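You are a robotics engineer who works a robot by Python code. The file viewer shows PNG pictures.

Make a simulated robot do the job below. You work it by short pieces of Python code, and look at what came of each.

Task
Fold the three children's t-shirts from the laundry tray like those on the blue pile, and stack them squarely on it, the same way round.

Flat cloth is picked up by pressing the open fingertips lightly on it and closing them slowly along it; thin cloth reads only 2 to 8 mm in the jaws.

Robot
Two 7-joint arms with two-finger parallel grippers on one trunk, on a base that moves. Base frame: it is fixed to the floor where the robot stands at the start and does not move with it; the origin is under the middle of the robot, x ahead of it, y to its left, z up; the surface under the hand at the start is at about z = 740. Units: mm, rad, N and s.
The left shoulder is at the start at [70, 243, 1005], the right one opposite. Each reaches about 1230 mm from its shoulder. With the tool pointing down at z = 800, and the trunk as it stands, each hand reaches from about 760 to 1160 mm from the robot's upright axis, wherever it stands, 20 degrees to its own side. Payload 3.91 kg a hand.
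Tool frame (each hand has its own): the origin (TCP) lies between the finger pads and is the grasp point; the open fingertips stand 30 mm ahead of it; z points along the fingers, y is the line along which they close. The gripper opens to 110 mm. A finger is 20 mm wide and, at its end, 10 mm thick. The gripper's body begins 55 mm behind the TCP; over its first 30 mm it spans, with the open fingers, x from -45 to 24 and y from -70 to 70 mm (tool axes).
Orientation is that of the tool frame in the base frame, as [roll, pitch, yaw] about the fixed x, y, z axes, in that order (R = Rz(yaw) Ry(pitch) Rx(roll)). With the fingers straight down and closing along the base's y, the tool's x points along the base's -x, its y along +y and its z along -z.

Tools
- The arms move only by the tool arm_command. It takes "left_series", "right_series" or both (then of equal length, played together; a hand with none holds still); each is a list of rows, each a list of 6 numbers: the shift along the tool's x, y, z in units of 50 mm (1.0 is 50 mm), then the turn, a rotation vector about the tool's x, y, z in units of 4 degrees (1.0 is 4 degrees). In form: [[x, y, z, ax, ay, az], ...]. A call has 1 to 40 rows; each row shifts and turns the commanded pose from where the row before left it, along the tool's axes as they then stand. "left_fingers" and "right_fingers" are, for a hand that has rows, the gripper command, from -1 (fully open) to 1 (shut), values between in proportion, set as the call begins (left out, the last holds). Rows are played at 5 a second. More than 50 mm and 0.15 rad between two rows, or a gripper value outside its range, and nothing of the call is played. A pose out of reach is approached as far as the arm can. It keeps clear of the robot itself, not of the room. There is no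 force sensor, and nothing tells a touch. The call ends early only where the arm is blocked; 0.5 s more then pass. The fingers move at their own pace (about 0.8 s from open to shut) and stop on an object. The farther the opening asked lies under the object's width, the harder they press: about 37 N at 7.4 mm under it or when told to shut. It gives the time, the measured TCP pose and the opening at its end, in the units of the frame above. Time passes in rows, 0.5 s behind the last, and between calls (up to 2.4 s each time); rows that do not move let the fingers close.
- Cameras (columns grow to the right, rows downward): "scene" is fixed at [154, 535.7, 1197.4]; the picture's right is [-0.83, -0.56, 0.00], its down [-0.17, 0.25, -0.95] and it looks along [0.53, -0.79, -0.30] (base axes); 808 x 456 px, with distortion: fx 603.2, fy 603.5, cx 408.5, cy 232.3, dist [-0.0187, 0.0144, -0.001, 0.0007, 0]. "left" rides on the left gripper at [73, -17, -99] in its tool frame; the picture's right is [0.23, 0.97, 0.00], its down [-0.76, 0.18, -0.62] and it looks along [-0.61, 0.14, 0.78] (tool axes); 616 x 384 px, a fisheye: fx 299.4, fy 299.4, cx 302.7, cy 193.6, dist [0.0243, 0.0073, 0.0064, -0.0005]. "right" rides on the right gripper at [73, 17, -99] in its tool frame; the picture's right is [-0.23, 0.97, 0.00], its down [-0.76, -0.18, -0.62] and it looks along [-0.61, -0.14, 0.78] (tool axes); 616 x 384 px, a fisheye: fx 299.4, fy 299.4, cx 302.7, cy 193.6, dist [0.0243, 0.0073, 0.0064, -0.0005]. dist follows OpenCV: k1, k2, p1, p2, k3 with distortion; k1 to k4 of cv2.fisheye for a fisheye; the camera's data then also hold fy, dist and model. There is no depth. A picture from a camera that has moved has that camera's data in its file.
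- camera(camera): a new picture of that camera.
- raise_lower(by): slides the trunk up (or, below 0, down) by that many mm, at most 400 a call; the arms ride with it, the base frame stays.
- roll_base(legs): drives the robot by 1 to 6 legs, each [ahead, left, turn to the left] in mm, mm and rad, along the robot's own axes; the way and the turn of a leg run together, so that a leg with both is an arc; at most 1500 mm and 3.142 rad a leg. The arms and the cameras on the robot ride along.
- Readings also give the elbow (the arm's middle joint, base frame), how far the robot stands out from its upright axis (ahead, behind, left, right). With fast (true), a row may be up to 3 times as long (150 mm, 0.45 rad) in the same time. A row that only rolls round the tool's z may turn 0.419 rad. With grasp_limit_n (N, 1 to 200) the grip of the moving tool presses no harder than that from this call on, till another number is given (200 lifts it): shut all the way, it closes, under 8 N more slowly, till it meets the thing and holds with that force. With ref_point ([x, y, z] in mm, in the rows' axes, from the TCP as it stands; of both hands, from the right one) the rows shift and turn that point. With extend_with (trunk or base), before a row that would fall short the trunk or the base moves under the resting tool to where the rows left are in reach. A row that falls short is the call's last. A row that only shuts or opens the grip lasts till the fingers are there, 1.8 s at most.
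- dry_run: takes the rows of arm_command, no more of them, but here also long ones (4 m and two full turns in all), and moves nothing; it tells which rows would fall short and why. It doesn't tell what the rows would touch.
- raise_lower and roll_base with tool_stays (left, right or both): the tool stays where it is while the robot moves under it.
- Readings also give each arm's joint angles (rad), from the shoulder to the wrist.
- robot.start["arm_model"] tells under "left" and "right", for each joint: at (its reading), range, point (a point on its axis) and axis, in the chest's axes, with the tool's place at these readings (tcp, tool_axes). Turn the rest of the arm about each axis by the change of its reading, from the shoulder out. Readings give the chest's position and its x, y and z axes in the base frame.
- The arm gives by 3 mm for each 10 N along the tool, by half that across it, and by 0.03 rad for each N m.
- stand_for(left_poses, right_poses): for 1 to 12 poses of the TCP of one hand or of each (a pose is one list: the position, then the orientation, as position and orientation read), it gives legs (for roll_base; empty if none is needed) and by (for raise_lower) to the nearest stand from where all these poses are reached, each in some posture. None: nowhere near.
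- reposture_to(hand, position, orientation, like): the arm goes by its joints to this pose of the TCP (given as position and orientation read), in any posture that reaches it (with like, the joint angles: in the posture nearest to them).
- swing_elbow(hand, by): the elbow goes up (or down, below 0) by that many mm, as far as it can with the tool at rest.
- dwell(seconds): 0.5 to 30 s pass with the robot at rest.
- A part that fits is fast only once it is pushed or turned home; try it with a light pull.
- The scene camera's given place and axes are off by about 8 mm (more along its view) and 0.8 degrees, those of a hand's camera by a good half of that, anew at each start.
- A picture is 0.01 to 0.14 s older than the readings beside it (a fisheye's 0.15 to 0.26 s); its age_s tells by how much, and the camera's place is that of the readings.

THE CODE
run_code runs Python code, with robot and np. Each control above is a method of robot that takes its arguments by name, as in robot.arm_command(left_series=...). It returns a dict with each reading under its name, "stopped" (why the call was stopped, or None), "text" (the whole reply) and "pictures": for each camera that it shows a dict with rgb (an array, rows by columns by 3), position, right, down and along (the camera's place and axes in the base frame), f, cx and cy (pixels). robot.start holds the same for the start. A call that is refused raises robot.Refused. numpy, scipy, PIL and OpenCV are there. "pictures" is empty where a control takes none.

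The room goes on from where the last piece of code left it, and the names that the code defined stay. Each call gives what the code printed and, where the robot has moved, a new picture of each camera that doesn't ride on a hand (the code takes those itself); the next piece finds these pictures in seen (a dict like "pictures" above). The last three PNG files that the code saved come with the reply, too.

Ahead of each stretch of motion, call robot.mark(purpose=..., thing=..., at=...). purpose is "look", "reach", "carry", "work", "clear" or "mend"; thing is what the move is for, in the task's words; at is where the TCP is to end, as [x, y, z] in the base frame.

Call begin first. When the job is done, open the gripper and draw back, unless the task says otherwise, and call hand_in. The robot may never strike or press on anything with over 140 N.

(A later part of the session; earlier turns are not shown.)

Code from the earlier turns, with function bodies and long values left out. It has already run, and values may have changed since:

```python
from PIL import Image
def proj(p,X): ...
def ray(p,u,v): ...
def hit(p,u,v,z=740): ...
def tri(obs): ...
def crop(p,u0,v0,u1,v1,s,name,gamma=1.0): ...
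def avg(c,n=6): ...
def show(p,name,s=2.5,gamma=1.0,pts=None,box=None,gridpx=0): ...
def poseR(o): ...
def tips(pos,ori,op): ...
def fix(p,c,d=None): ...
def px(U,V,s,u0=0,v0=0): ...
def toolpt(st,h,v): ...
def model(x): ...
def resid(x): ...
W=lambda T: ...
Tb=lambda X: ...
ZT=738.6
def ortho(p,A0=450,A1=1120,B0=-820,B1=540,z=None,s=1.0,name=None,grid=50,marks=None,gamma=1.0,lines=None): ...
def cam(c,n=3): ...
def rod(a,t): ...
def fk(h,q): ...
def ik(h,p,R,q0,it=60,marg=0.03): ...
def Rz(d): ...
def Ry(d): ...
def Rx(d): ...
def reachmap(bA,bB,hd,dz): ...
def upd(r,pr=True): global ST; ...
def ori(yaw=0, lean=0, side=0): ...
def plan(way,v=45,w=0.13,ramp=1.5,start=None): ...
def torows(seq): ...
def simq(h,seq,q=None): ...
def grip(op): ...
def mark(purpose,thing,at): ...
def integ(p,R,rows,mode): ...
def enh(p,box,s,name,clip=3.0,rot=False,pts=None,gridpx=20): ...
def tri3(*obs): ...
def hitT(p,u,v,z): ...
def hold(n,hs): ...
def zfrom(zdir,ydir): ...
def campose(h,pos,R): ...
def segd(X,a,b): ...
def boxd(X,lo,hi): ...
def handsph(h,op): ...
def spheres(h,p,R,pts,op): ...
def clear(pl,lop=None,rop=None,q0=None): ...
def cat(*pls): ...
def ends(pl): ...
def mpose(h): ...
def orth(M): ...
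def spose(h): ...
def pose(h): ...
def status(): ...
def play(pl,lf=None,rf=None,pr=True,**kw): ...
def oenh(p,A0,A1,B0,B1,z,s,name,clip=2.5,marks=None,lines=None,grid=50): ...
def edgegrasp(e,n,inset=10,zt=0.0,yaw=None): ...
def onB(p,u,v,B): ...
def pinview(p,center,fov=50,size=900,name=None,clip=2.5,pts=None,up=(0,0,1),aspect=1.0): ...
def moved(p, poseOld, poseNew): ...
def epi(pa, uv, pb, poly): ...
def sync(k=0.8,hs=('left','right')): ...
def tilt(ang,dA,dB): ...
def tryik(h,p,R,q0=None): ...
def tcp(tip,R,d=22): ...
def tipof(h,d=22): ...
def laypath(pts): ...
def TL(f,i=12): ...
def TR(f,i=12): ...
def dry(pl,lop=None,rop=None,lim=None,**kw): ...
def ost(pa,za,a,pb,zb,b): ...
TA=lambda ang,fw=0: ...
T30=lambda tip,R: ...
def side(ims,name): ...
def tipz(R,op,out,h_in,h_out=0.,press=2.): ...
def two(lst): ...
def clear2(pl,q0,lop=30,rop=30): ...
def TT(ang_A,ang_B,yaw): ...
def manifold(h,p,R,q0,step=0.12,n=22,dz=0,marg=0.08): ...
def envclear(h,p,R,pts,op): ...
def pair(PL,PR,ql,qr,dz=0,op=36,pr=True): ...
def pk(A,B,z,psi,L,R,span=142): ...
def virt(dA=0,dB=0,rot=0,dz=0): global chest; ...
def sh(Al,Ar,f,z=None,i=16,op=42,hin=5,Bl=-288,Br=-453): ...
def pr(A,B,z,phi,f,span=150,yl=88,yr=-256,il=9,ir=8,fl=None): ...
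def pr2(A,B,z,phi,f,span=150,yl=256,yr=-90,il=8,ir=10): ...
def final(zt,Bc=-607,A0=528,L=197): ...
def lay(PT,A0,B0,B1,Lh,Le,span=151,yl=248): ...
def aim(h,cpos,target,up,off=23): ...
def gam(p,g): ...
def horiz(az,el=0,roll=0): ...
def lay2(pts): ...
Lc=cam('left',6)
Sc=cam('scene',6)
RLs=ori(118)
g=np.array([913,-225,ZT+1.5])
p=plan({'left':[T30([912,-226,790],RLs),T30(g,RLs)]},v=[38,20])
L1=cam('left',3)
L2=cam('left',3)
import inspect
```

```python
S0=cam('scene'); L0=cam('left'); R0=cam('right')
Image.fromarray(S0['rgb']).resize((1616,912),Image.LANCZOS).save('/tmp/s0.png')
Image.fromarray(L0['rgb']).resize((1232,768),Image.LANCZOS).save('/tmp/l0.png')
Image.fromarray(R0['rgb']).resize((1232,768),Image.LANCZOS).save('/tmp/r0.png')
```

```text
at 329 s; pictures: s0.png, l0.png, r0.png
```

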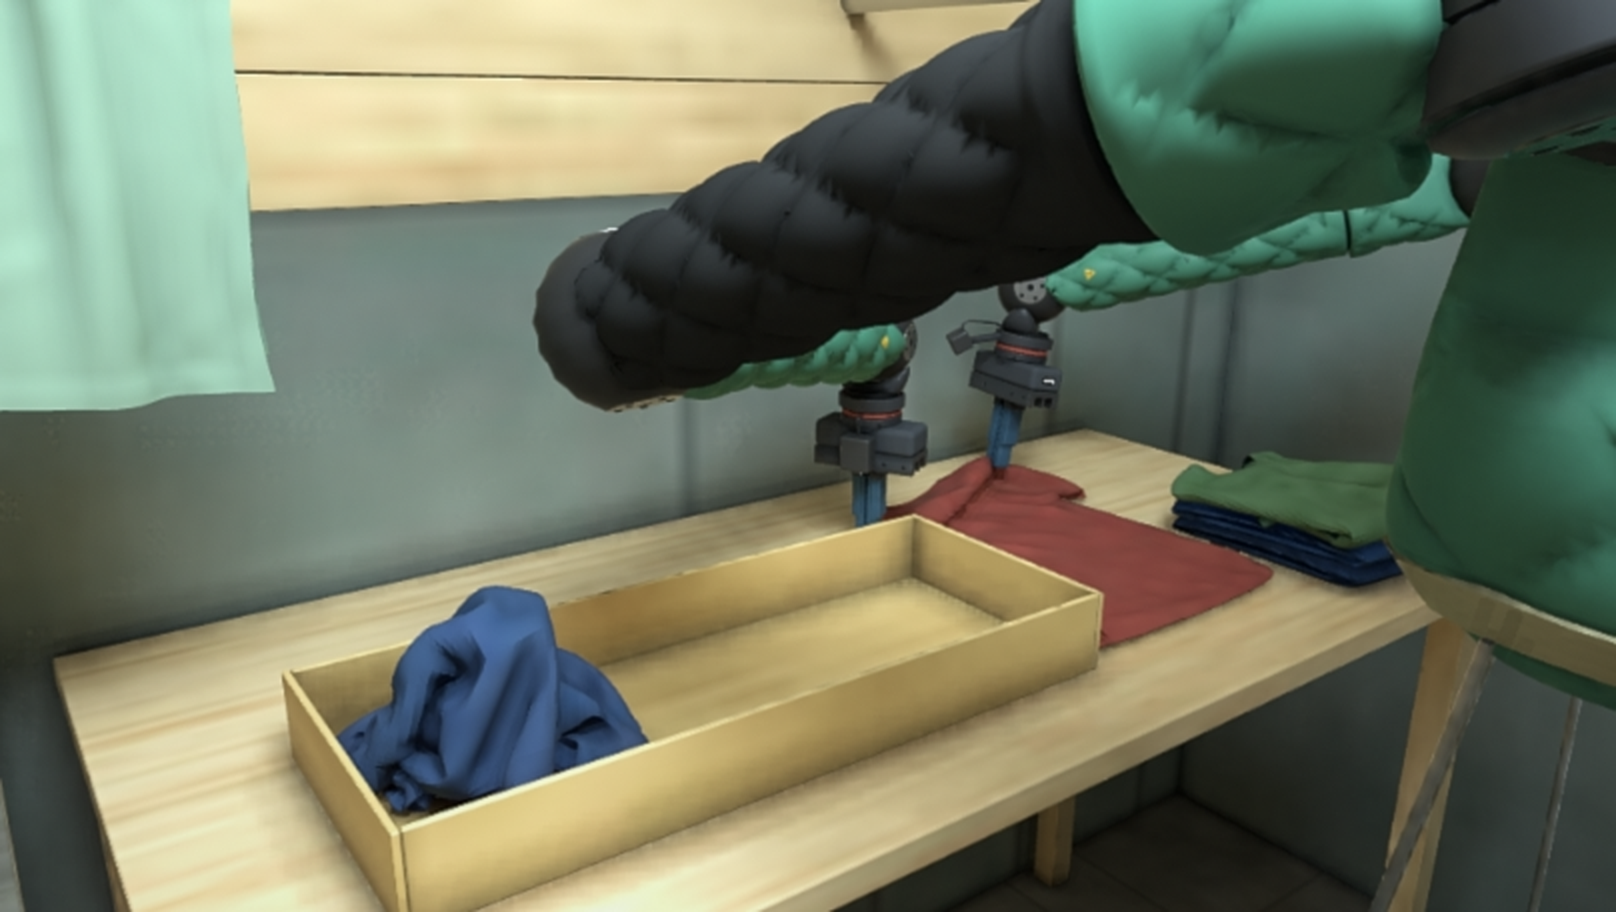

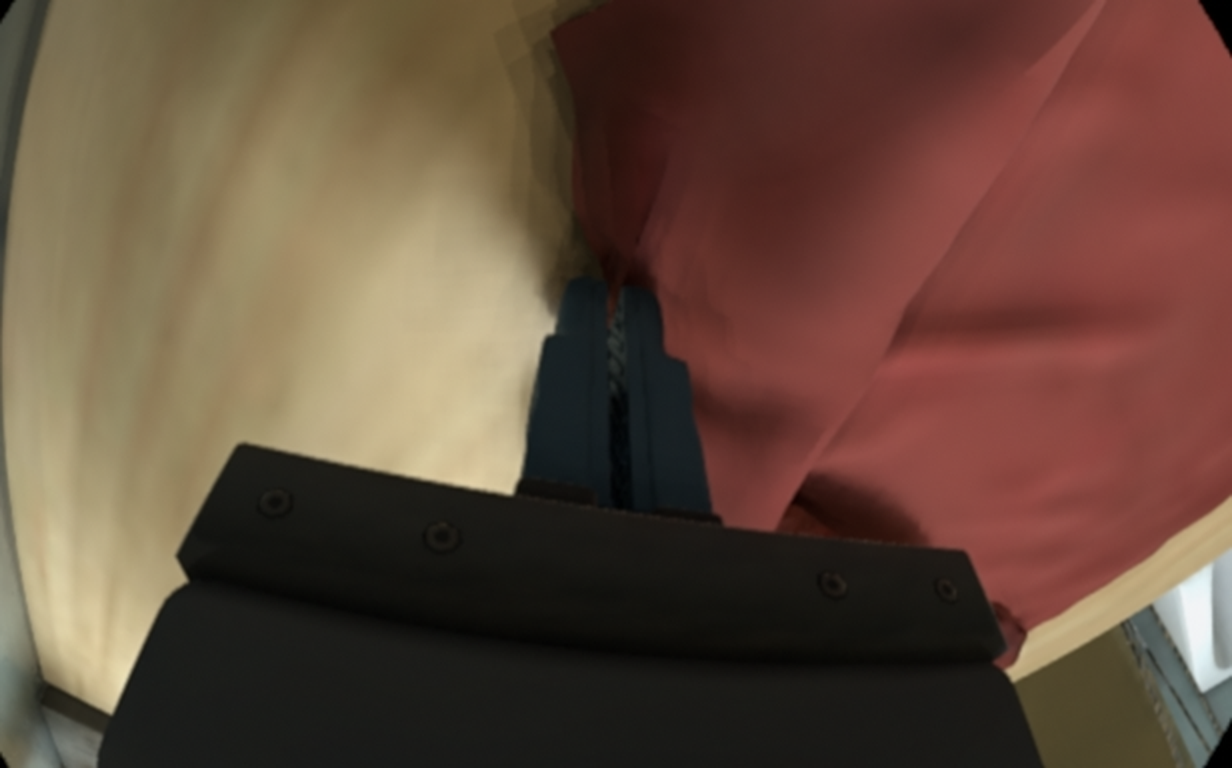

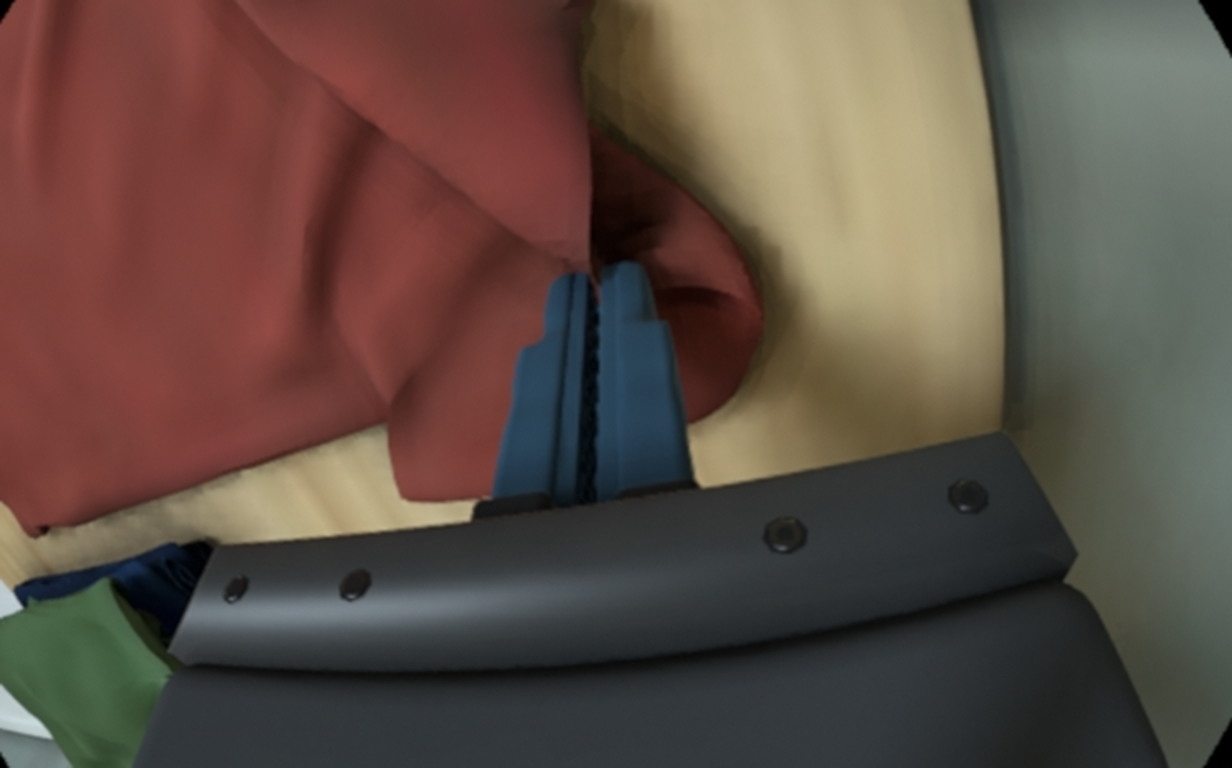

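```python
import linecache
ks=sorted([k for k in linecache.cache if k.startswith('code')],key=lambda s:int(s[4:]))
out=''
for k in ks:
    src=''.join(linecache.cache[k][2])
    if 'play(' in src and 84<=int(k[4:])<=116:
        s='\n'.join(l for l in src.split('\n') if not any(t in l for t in ['enh(','side([','cam(','ortho(','zoom(','crop(']) )
        out+='##### '+k+'\n'+s[:1100]+'\n'
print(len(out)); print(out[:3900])
OUT=out
```

```text
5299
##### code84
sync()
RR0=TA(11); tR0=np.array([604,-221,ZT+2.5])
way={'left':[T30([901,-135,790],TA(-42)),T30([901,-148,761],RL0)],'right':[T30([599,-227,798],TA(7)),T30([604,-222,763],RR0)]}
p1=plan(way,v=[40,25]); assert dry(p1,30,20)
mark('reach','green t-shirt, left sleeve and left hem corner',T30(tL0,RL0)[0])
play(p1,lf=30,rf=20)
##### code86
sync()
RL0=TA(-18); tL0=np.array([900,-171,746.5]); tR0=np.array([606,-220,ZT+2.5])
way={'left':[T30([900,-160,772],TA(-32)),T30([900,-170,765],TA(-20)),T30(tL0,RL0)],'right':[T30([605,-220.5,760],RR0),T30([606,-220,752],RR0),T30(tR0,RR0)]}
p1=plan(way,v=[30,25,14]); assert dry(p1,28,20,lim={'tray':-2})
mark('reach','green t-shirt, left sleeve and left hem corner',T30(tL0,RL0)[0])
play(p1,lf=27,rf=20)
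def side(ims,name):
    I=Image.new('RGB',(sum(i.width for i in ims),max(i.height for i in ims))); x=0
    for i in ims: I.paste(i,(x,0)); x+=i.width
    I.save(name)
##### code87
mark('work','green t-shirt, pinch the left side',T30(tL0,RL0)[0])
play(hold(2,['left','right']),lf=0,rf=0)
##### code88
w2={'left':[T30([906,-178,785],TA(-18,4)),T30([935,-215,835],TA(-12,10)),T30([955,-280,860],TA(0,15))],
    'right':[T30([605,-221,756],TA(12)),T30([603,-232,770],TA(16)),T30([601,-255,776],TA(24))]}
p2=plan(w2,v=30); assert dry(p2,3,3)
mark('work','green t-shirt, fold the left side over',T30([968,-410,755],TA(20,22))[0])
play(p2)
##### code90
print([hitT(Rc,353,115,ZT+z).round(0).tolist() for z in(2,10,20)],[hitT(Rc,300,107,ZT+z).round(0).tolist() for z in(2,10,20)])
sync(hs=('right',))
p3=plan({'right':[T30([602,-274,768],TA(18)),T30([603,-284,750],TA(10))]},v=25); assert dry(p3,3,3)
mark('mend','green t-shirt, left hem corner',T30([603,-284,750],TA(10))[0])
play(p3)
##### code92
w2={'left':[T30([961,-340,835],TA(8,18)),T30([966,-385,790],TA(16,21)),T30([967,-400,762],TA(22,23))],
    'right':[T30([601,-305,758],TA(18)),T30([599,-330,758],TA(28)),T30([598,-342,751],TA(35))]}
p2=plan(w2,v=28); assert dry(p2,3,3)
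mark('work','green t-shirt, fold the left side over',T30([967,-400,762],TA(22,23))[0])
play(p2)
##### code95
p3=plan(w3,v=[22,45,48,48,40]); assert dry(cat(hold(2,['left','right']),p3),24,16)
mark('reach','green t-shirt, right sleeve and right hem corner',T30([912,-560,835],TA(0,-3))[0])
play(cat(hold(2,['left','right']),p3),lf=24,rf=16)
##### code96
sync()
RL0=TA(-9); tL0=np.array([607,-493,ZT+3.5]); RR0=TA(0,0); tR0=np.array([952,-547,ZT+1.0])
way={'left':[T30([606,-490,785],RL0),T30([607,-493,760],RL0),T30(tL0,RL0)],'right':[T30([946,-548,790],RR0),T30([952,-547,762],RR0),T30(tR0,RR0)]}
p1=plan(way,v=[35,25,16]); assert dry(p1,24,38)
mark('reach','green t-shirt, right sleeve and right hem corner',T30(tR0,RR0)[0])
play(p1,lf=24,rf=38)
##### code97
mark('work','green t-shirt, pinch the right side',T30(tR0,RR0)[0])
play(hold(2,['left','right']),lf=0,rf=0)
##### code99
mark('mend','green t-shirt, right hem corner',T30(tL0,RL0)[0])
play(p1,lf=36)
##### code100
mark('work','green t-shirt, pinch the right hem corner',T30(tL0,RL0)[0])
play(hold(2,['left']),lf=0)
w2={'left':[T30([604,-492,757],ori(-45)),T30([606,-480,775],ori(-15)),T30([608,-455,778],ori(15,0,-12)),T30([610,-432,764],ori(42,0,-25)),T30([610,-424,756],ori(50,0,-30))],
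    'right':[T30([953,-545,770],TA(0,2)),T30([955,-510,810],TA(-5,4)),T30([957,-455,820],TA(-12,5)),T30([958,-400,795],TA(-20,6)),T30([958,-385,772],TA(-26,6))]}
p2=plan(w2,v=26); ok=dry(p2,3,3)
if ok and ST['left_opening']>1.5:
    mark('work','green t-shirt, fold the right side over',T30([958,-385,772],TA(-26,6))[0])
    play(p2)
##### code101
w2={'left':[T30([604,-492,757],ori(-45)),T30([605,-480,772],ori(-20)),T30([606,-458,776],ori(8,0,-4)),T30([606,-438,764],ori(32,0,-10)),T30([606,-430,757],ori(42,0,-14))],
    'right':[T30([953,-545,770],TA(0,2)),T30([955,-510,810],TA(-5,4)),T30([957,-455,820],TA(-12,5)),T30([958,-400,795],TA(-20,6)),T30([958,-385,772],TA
at 329 s; pictures: none, as the robot has not moved
```

```python
print(OUT[7800:11700])
```

```text
at 329 s; pictures: none, as the robot has not moved
```

```python
sync()
L=[([922,-223,772],TT(3,-2,117),[966,-468,780],TT(4,10,-95)),
   ([975,-212,795],TT(10,-8,112),[990,-468,790],TT(9,10,-97)),
   ([1022,-204,772],TT(16,-8,108),[1008,-467,770],TT(14,10,-99))]
p=plan(lay2(L),v=[18,24,20]); ok=dry(p,3,3)
print([round(np.linalg.norm((a[0]+30*a[1][:,2])-(b[0]+30*b[1][:,2]))) for a,b in zip(p['left'],p['right'])])
if ok:
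    mark('work','red t-shirt, pull it flat by the shoulders',T30(L[-1][0],L[-1][1])[0])
    play(p)
    Lc=cam('left',4); Rc=cam('right',4); Sc=cam('scene',6)
    enh(Sc,(380,190,700,350),3.6,'s.png',2.5)
    enh(gam(Lc,.8),(0,0,616,384),2,'l.png',2.0,gridpx=40); enh(gam(Rc,.8),(0,0,616,384),2,'r.png',2.0,gridpx=40)
```

```text
9 rows; ikerr {'left': 0.001, 'right': 0.001} {'l:towel': (111, 6), 'l:back': (32, 9), 'l:tray': (47, 1), 'l:tipZ': (11, 1), 'r:back': (42, 9), 'r:tipZ': (28, 9)}
  q {'left': [1.23, 0.17, -1.57, 1.19, -2.02, 1.12, -0.25], 'right': [1.19, 0.95, -1.54, 1.47, -1.78, 0.98, -0.76]}
   every row is in reach
[248, 248, 248, 250, 253, 255, 258, 260, 262, 263]
t 331.6 stopped None
  left [1016.2 -199.1  800.2] dev [ 2.5  0.8 -0.3] [-0.1 -0.3 -0. ] open 2.1 elbow [ 647.  217. 1087.] q [ 1.24  0.18 -1.57  1.22 -2.03  1.12 -0.23]
  right [1000.9 -472.   800.5] dev [0.2 0.2 1.8] [-0.1  0.3  0.1] open 1.8 elbow [ 545. -764. 1140.] q [ 1.2   0.96 -1.53  1.5  -1.79  0.99 -0.75]
at 332 s; pictures: scene, s.png, l.png, r.png
```

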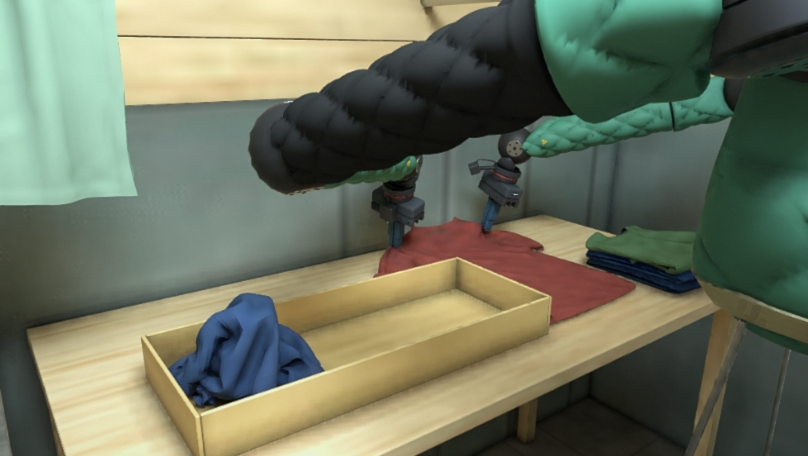

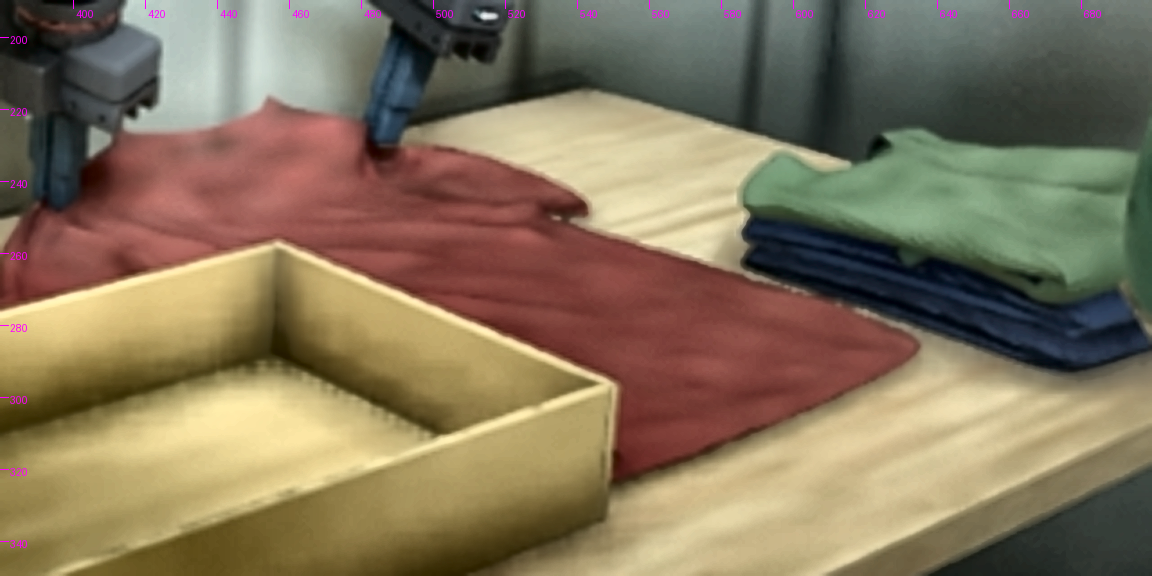

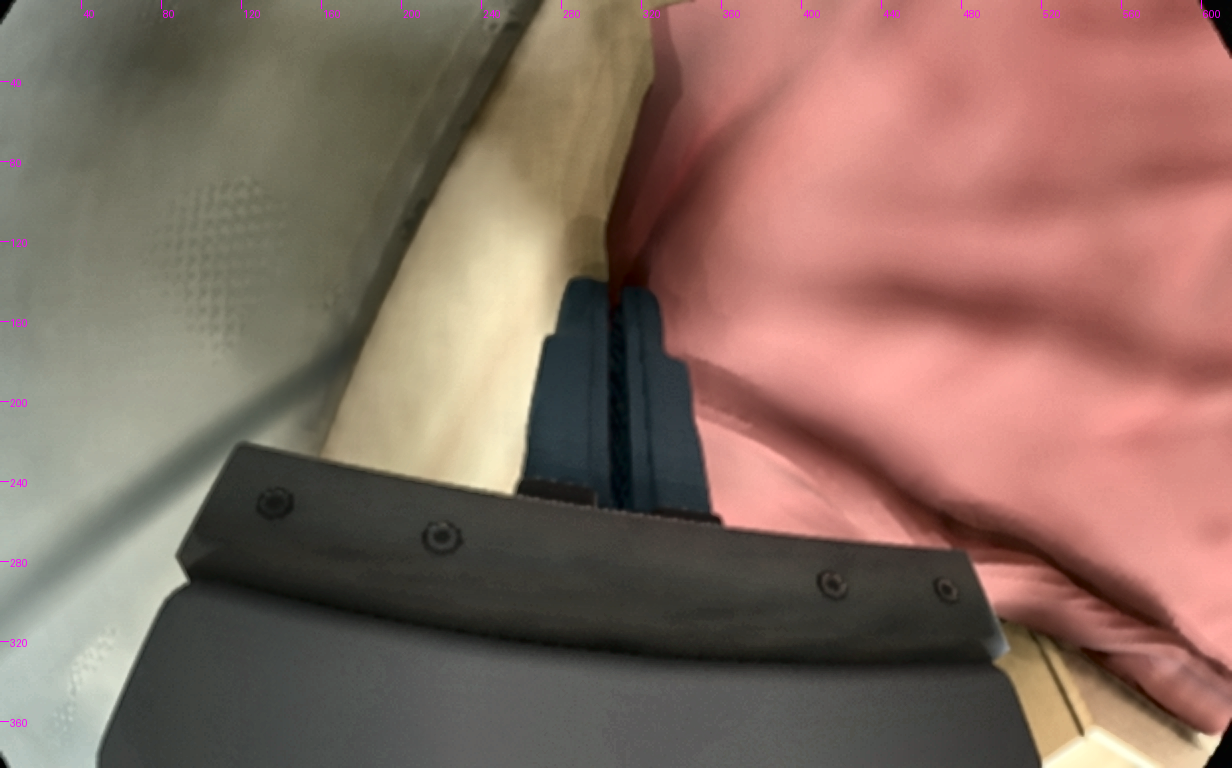

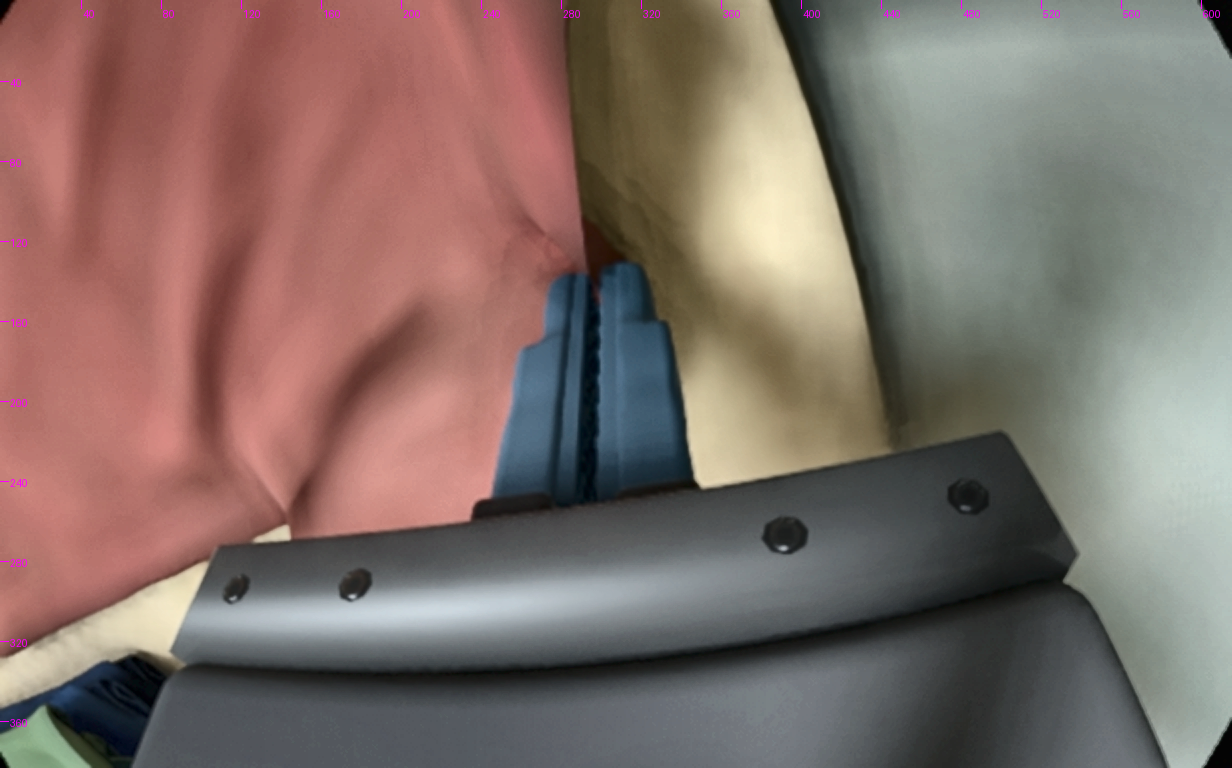

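```python
sync()
L=[([1031,-203,750],TT(16,-8,108),[1017,-467,750],TT(14,10,-99))]
p=plan(lay2(L),v=14)
w={'left':[T30([1027,-199,790],TT(15,-8,112)),T30([985,-150,860],TT(6,-6,145)),T30([945,-95,880],TT(-2,-6,170))],
   'right':[T30([1010,-467,795],TT(12,8,-95)),T30([830,-380,880],TT(0,6,-50)),T30([610,-250,850],TT(0,8,0))]}
p2=cat({h:[p[h][-1]]*3 for h in p},plan(w,v=[22,44,44],start=ends(p)))
ok=dry(cat(p,p2),26,26)
if ok:
    play(p)
    mark('reach','red t-shirt, left sleeve and left hem corner',T30([930,-80,742],TT(0,0,170))[0])
    play(p2,lf=28,rf=28)
    Lc=cam('left',6); Rc=cam('right',6); Sc=cam('scene',6)
    enh(gam(Lc,.8),(0,0,616,300),2,'l.png',2.0,gridpx=40); enh(gam(Rc,.8),(0,0,616,300),2,'r.png',2.0,gridpx=40)
    side([oenh(Lc,540,1100,-600,0,5,1.3,None),oenh(Rc,540,1100,-600,0,5,1.3,None)],'o.png')
```

```text
23 rows; ikerr {'left': 0.001, 'right': 0.001} {'l:towel': (58, 23), 'l:back': (23, 4), 'l:tipZ': (6, 4), 'r:back': (33, 4), 'r:tray': (54, 23), 'r:tipZ': (6, 4)}
  q {'left': [1.25, 0.36, -1.39, 1.42, -1.78, 1.52, 0.76], 'right': [1.27, 0.97, -1.7, 2.36, -1.96, 1.29, -1.62]}
   every row is in reach
t 333.7 stopped None
  left [1024.1 -198.9  777.6] dev [ 1.4  0.  -0.9] [-0.2 -0.1  0.1] open 2.1 elbow [ 643.  205. 1072.] q [ 1.22  0.16 -1.58  1.16 -2.04  1.09 -0.26]
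  right [1010.8 -472.1  781.2] dev [1.  0.  2.5] [-0.3 -0.   0. ] open 1.8 elbow [ 553. -756. 1129.] q [ 1.18  0.94 -1.53  1.46 -1.8   0.97 -0.77]
t 338.3 stopped None
  left [946.1 -93.4 909.8] dev [ 0.  -1.6 -0. ] [ 0.1  0.3 -0.2] open 28.0 elbow [ 624.  314. 1106.] q [ 1.26  0.36 -1.39  1.44 -1.78  1.53  0.77]
  right [ 611.5 -253.9  880.3] dev [1.5 0.3 0.6] [-0.1  0.  -0.3] open 27.6 elbow [ 544. -771. 1155.] q [ 1.28  0.98 -1.7   2.37 -1.96  1.3  -1.61]
at 338 s; pictures: scene, l.png, r.png, o.png
```

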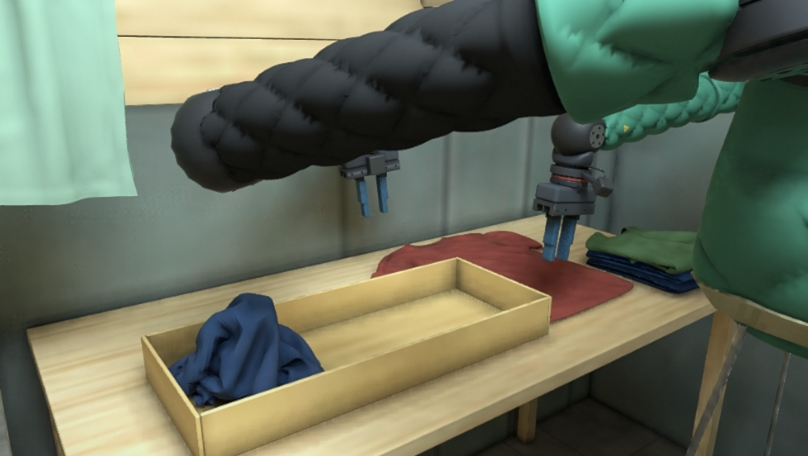

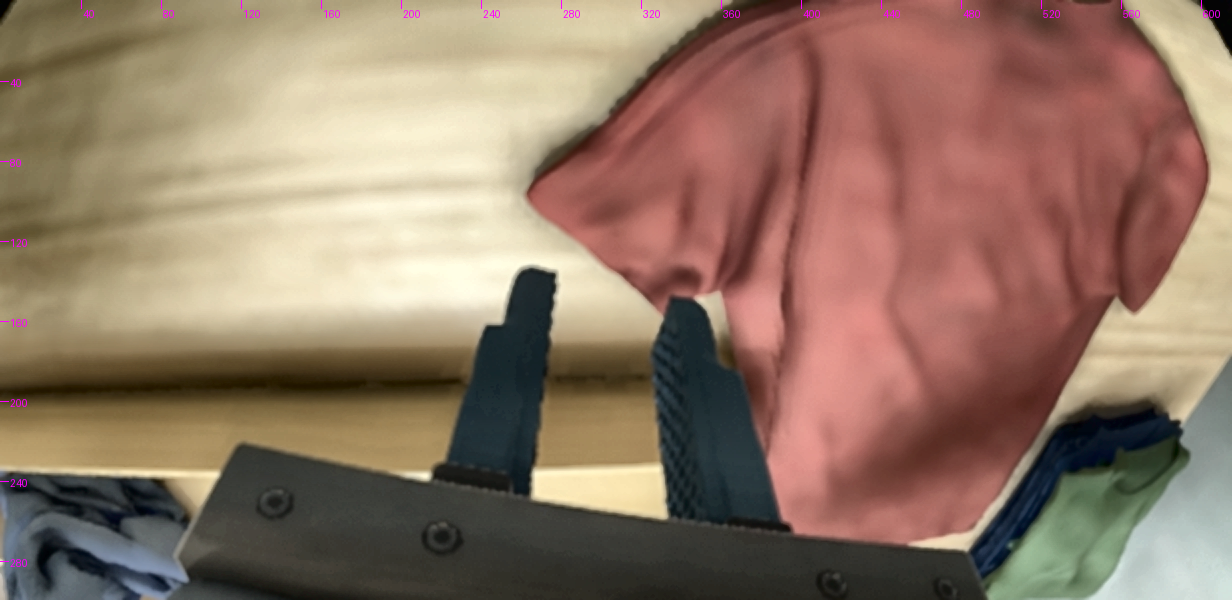

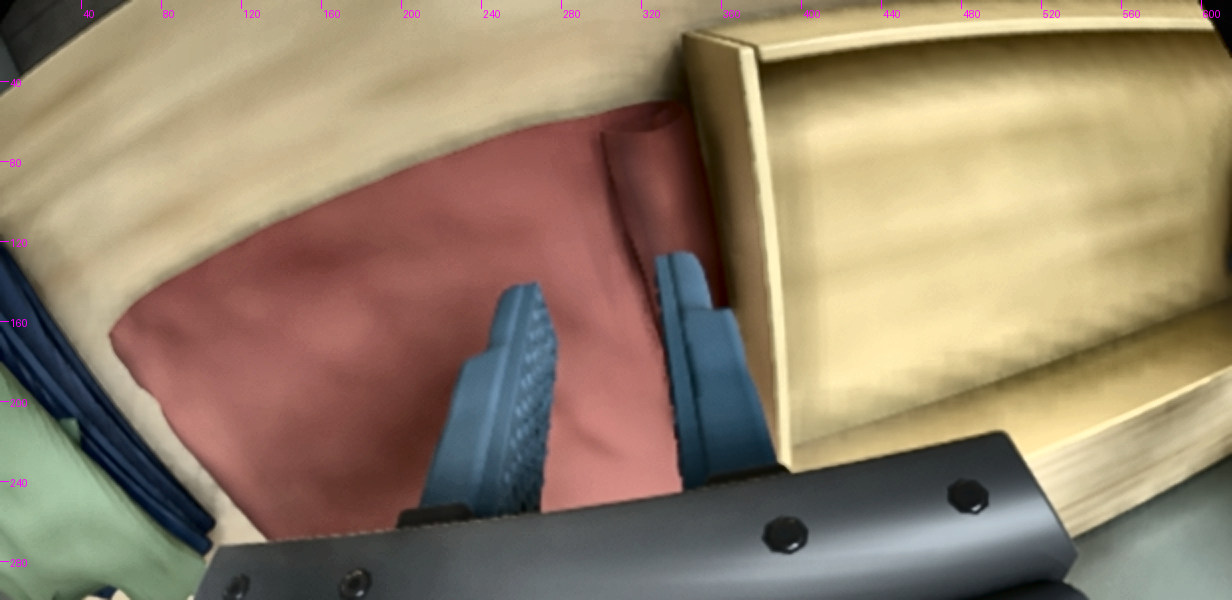

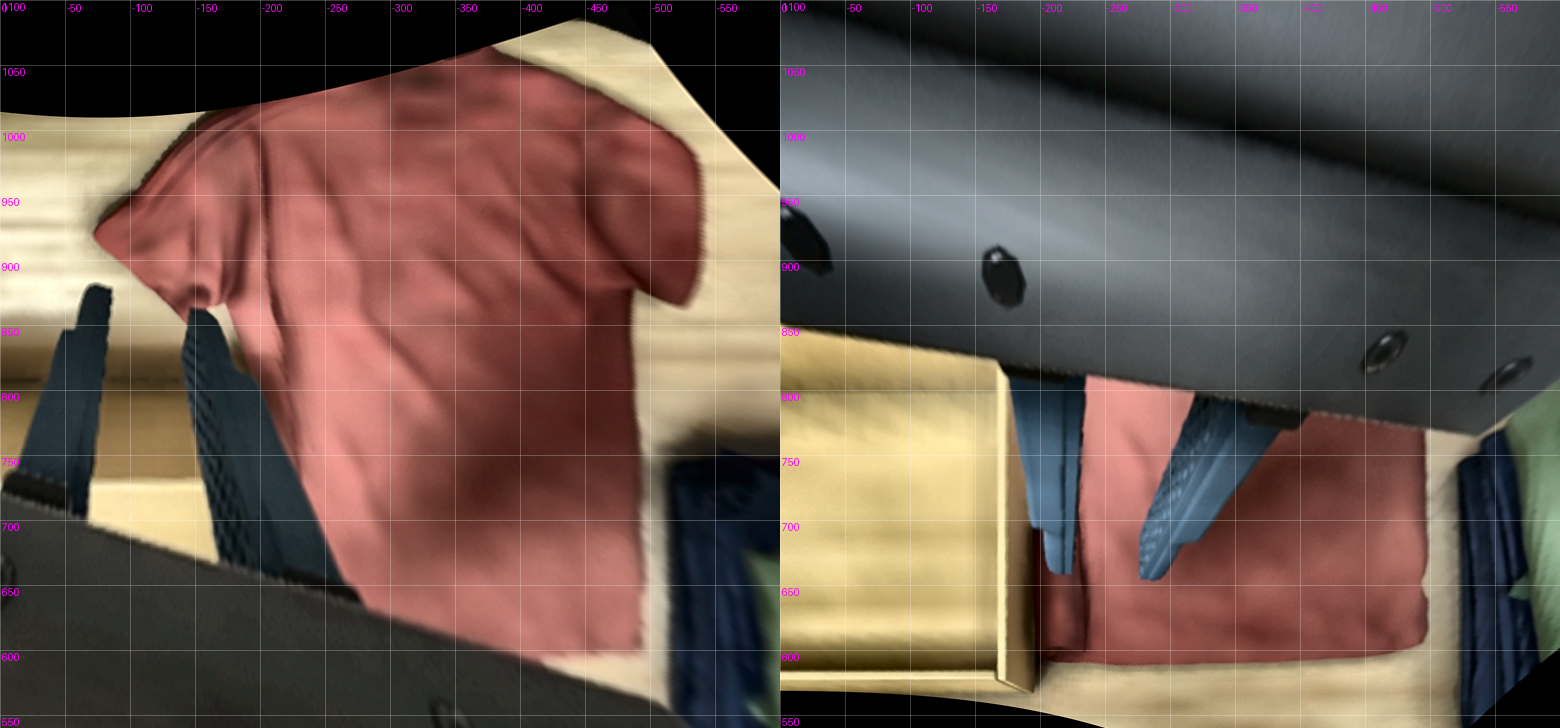

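```python
RF_L,RF_R=Lc,Rc
Rc=cam('right',12); Lc=cam('left',12)
enh(gam(Rc,.7),(270,30,380,140),9,'r.png',4.0,gridpx=10)
enh(gam(Lc,.8),(250,0,450,260),4,'l.png',4.0,gridpx=10)
print(Tb(Rc['position']),Tb(Lc['position']))
for z in (3,8,15): print(z,[hitT(Rc,u,v,ZT+z).round(0).tolist() for u,v in((300,66),(340,52),(312,110),(330,160),(55,166))])
print([hitT(Lc,u,v,ZT+3).round(0).tolist() for u,v in((263,96),(330,155),(360,146),(304,58))])
```

```text
[ 539.555 -249.678  979.333] [1029.789  -79.797 1006.779]
3 [[599.0, -234.0, 742.0], [595.0, -201.0, 742.0], [639.0, -233.0, 742.0], [692.0, -228.0, 742.0], [606.0, -494.0, 742.0]]
8 [[598.0, -235.0, 747.0], [594.0, -202.0, 747.0], [637.0, -234.0, 747.0], [689.0, -228.0, 747.0], [605.0, -489.0, 747.0]]
15 [[596.0, -235.0, 754.0], [592.0, -203.0, 754.0], [634.0, -234.0, 754.0], [685.0, -229.0, 754.0], [603.0, -482.0, 754.0]]
[[920.0, -72.0, 742.0], [852.0, -143.0, 742.0], [864.0, -174.0, 742.0], [958.0, -109.0, 742.0]]
at 338 s; pictures: r.png, l.png
```

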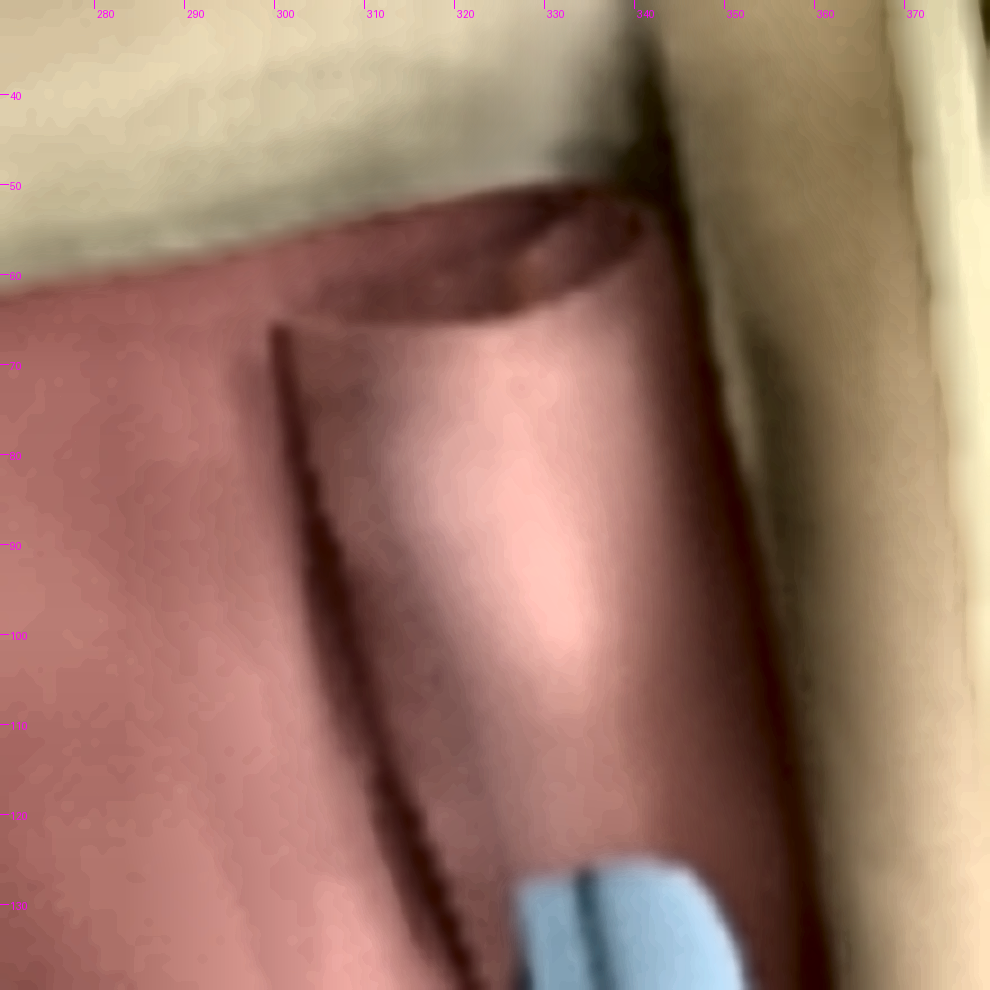

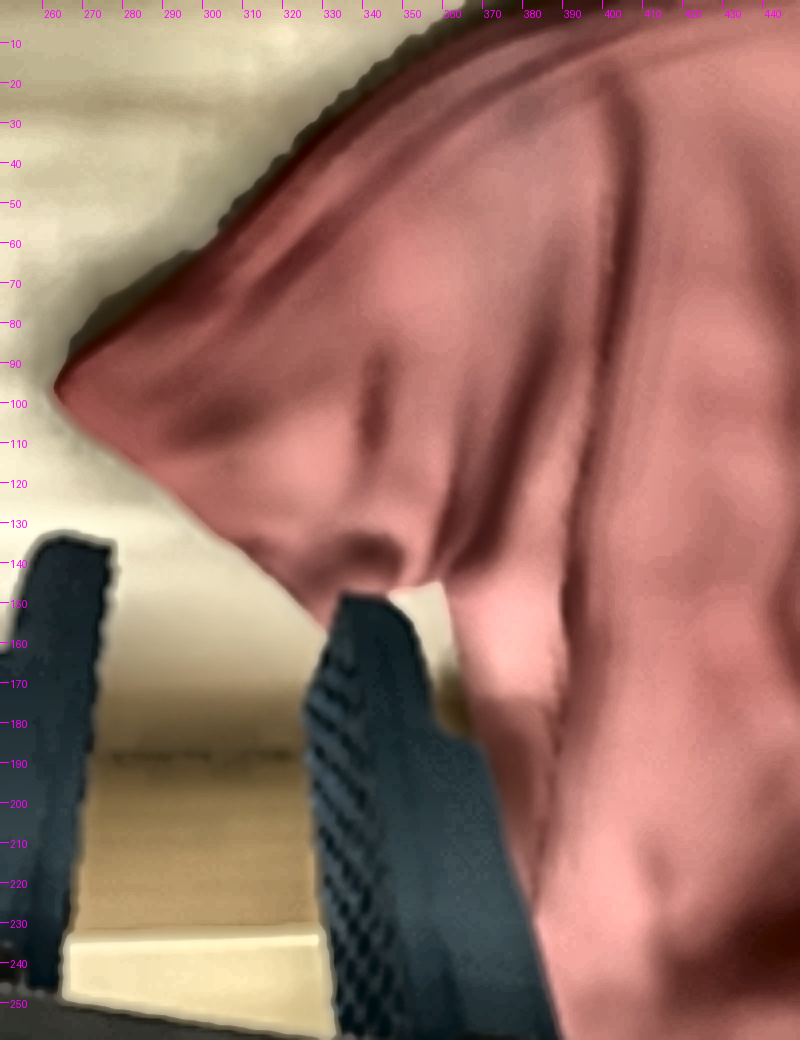

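```python
sync()
RL0=ori(178); tL0=np.array([920,-84,ZT+1.0]); RR0=TA(9); tR0=np.array([609,-227,ZT+3.0])
way={'left':[T30([922,-85,790],ori(177)),T30([920,-84,760],RL0),T30(tL0,RL0)],'right':[T30([608,-233,795],TA(8)),T30([609,-229,762],RR0),T30(tR0,RR0)]}
p1=plan(way,v=[35,25,14]); ok=dry(p1,36,22,lim={'tray':-2})
if ok:
    play(p1,lf=36,rf=22)
    L1=cam('left',4); R1=cam('right',4)
    side([enh(gam(L1,.8),(200,40,400,240),3,None,2.5),enh(gam(R1,.7),(200,40,400,240),3,None,2.5)],'l.png')
```

```text
7 rows; ikerr {'left': 0.001, 'right': 0.001} {'l:towel': (59, 1), 'l:back': (45, 1), 'l:tipZ': (1, 7), 'r:tray': (4, 7), 'r:tipZ': (0, 7)}
  q {'left': [1.15, 0.34, -1.5, 1.38, -1.95, 1.43, 0.92], 'right': [1.14, 0.89, -1.78, 2.23, -2.13, 1.18, -1.61]}
   every row is in reach
t 340.3 stopped None
  left [923.2 -84.3 772.5] dev [ 3.2 -0.3  2.9] [-0.   0.3  0. ] open 36.4 elbow [ 603.  302. 1048.] q [ 1.15  0.35 -1.49  1.4  -1.95  1.44  0.93]
  right [ 607.5 -232.3  775.7] dev [-1.5 -0.6  4.5] [-0.6 -0.2  0. ] open 21.8 elbow [ 560. -737. 1099.] q [ 1.16  0.89 -1.79  2.26 -2.13  1.19 -1.59]
at 340 s; pictures: scene, l.png
```

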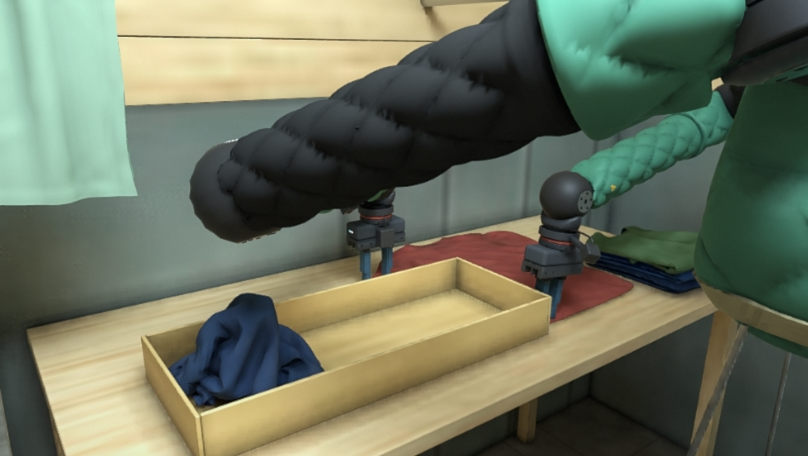

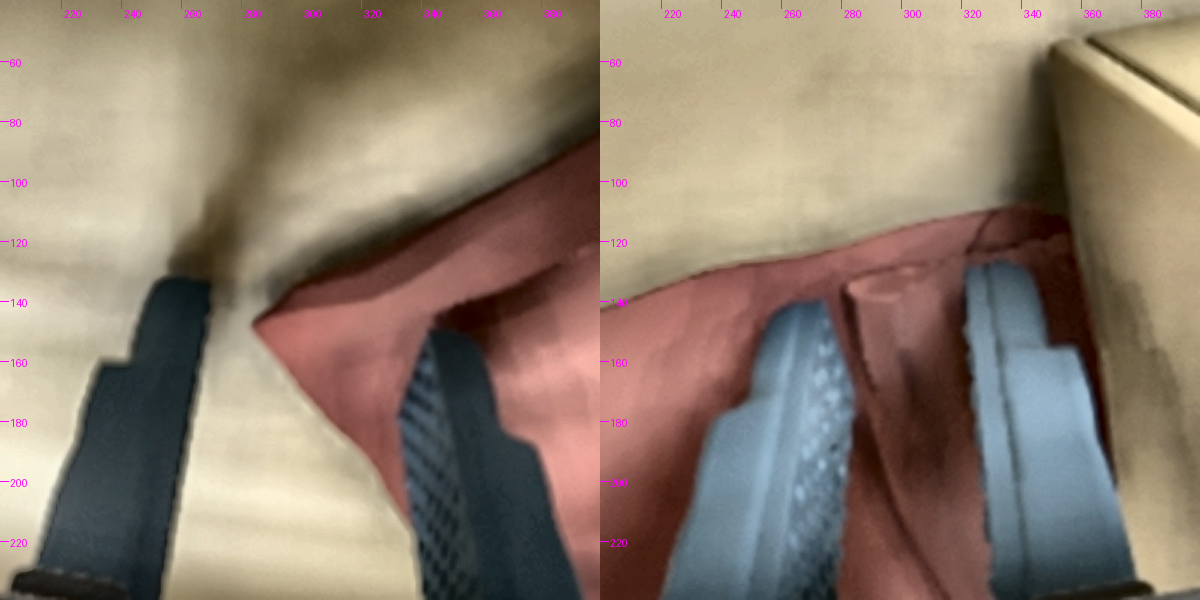

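```python
mark('work','red t-shirt, pinch the left side',T30(tL0,RL0)[0])
play(hold(2,['left','right']),lf=0,rf=0)
L2=cam('left',4); R2=cam('right',4)
side([enh(gam(L2,.8),(200,40,400,240),3,None,2.5),enh(gam(R2,.7),(200,40,400,240),3,None,2.5)],'l.png')
wF={'left':[T30([921,-92,775],TT(0,2,178)),T30([924,-150,835],TT(2,6,178)),T30([926,-240,850],TT(3,12,178)),T30([926,-315,805],TT(3,20,178)),T30([925,-352,765],TT(3,24,178))],
    'right':[T30([609,-229,752],TA(11)),T30([608,-240,762],TA(15)),T30([607,-255,764],TA(21)),T30([606,-270,758],TA(28)),T30([606,-277,751],TA(33))]}
p2=plan(wF,v=[22,32,34,30,22]); ok=dry(p2,3,3,lim={'tray':-2})
```

```text
t 345.6 stopped None
  left [923.3 -84.8 772.6] dev [ 3.3 -0.8  3. ] [ 0.1 -0.1 -0. ] open 2.7 elbow [ 603.  302. 1048.] q [ 1.16  0.35 -1.49  1.4  -1.95  1.44  0.93]
  right [ 608.7 -232.1  773.1] dev [-0.3 -0.4  1.9] [-0.4 -0.1  0.1] open 3.4 elbow [ 558. -740. 1099.] q [ 1.16  0.89 -1.79  2.25 -2.13  1.19 -1.59]
15 rows; ikerr {'left': 0.001, 'right': 0.001} {'l:towel': (76, 3), 'l:tipZ': (10, 1), 'r:tray': (14, 1), 'r:tipZ': (5, 1), 'r:bodyZ': (49, 15)}
  q {'left': [1.24, -0.3, -1.68, 0.8, -2.05, 1.68, 1.02], 'right': [1.07, 1.15, -1.76, 2.23, -1.92, 0.67, -1.98]}
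   every row is in reach
at 346 s; pictures: scene, l.png
```

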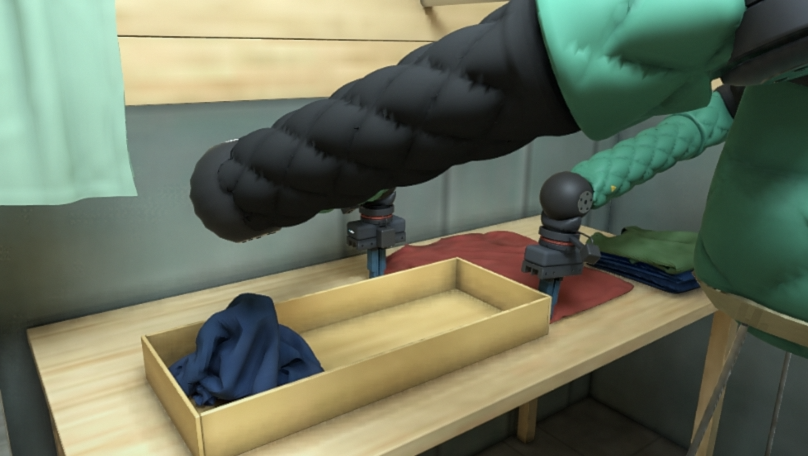

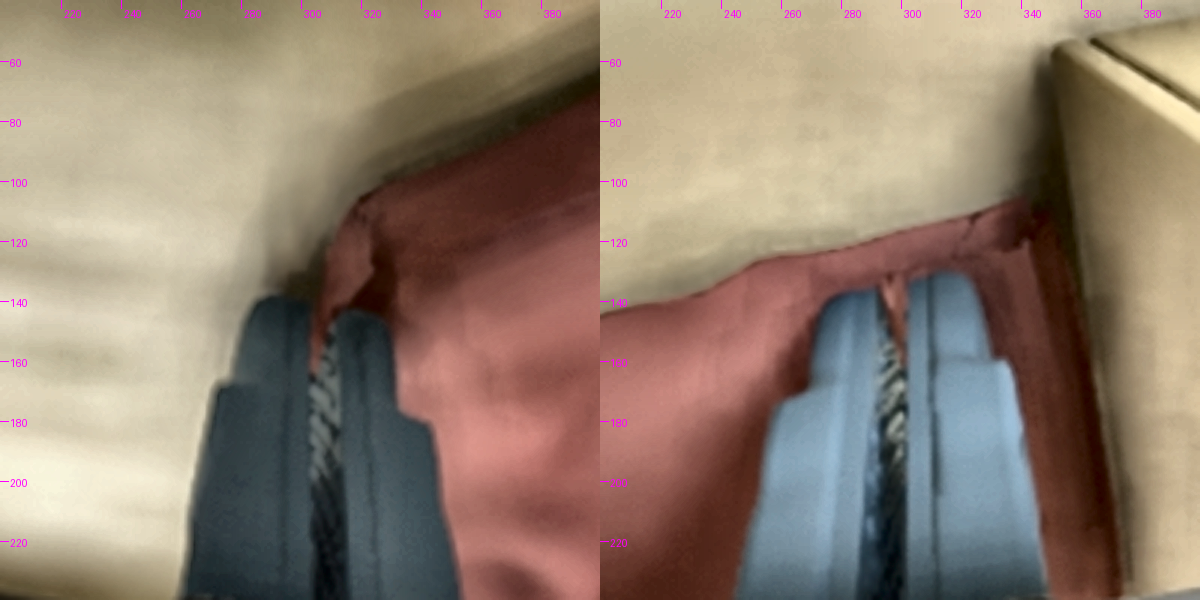

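```python
wF={'left':[T30([921,-92,775],TT(0,2,178)),T30([924,-150,835],TT(2,6,178)),T30([926,-240,850],TT(3,12,178)),T30([926,-315,805],TT(3,18,178)),T30([925,-352,768],TT(3,21,178))],
    'right':[T30([609,-229,752],TA(11)),T30([608,-238,760],TA(15)),T30([607,-250,762],TA(20)),T30([606,-262,757],TA(26)),T30([606,-269,751],TA(31))]}
p2=plan(wF,v=[22,32,34,30,22]); assert dry(p2,3,3,lim={'tray':-2})
mark('work','red t-shirt, fold the left side over',wF['left'][-1][0])
play(p2)
Lc=cam('left',6); Rc=cam('right',6); Sc=cam('scene',6)
enh(gam(Lc,.8),(0,0,616,300),2,'l.png',2.0,gridpx=40); enh(gam(Rc,.8),(0,0,616,300),2,'r.png',2.0,gridpx=40)
enh(Sc,(380,190,700,350),3.6,'s.png',2.5)
```

```text
15 rows; ikerr {'left': 0.001, 'right': 0.001} {'l:towel': (76, 3), 'l:tipZ': (10, 1), 'r:tray': (14, 1), 'r:tipZ': (5, 1), 'r:bodyZ': (52, 15)}
  q {'left': [1.24, -0.27, -1.66, 0.84, -2.04, 1.66, 1.03], 'right': [1.08, 1.13, -1.76, 2.24, -1.96, 0.71, -1.93]}
   every row is in reach
t 349.0 stopped None
  left [ 927.  -362.3  794.1] dev [ 3.5  0.5 -1.9] [ 0.2 -0.1 -0.2] open 2.6 elbow [ 645.  -11. 1088.] q [ 1.25 -0.25 -1.66  0.89 -2.04  1.66  1.06]
  right [ 605.1 -284.4  776.7] dev [-0.9  0.1 -0. ] [-0.1 -0.1  0.1] open 1.9 elbow [ 459. -825. 1127.] q [ 1.07  1.13 -1.74  2.26 -2.    0.73 -1.9 ]
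at 349 s; pictures: scene, l.png, r.png, s.png
```

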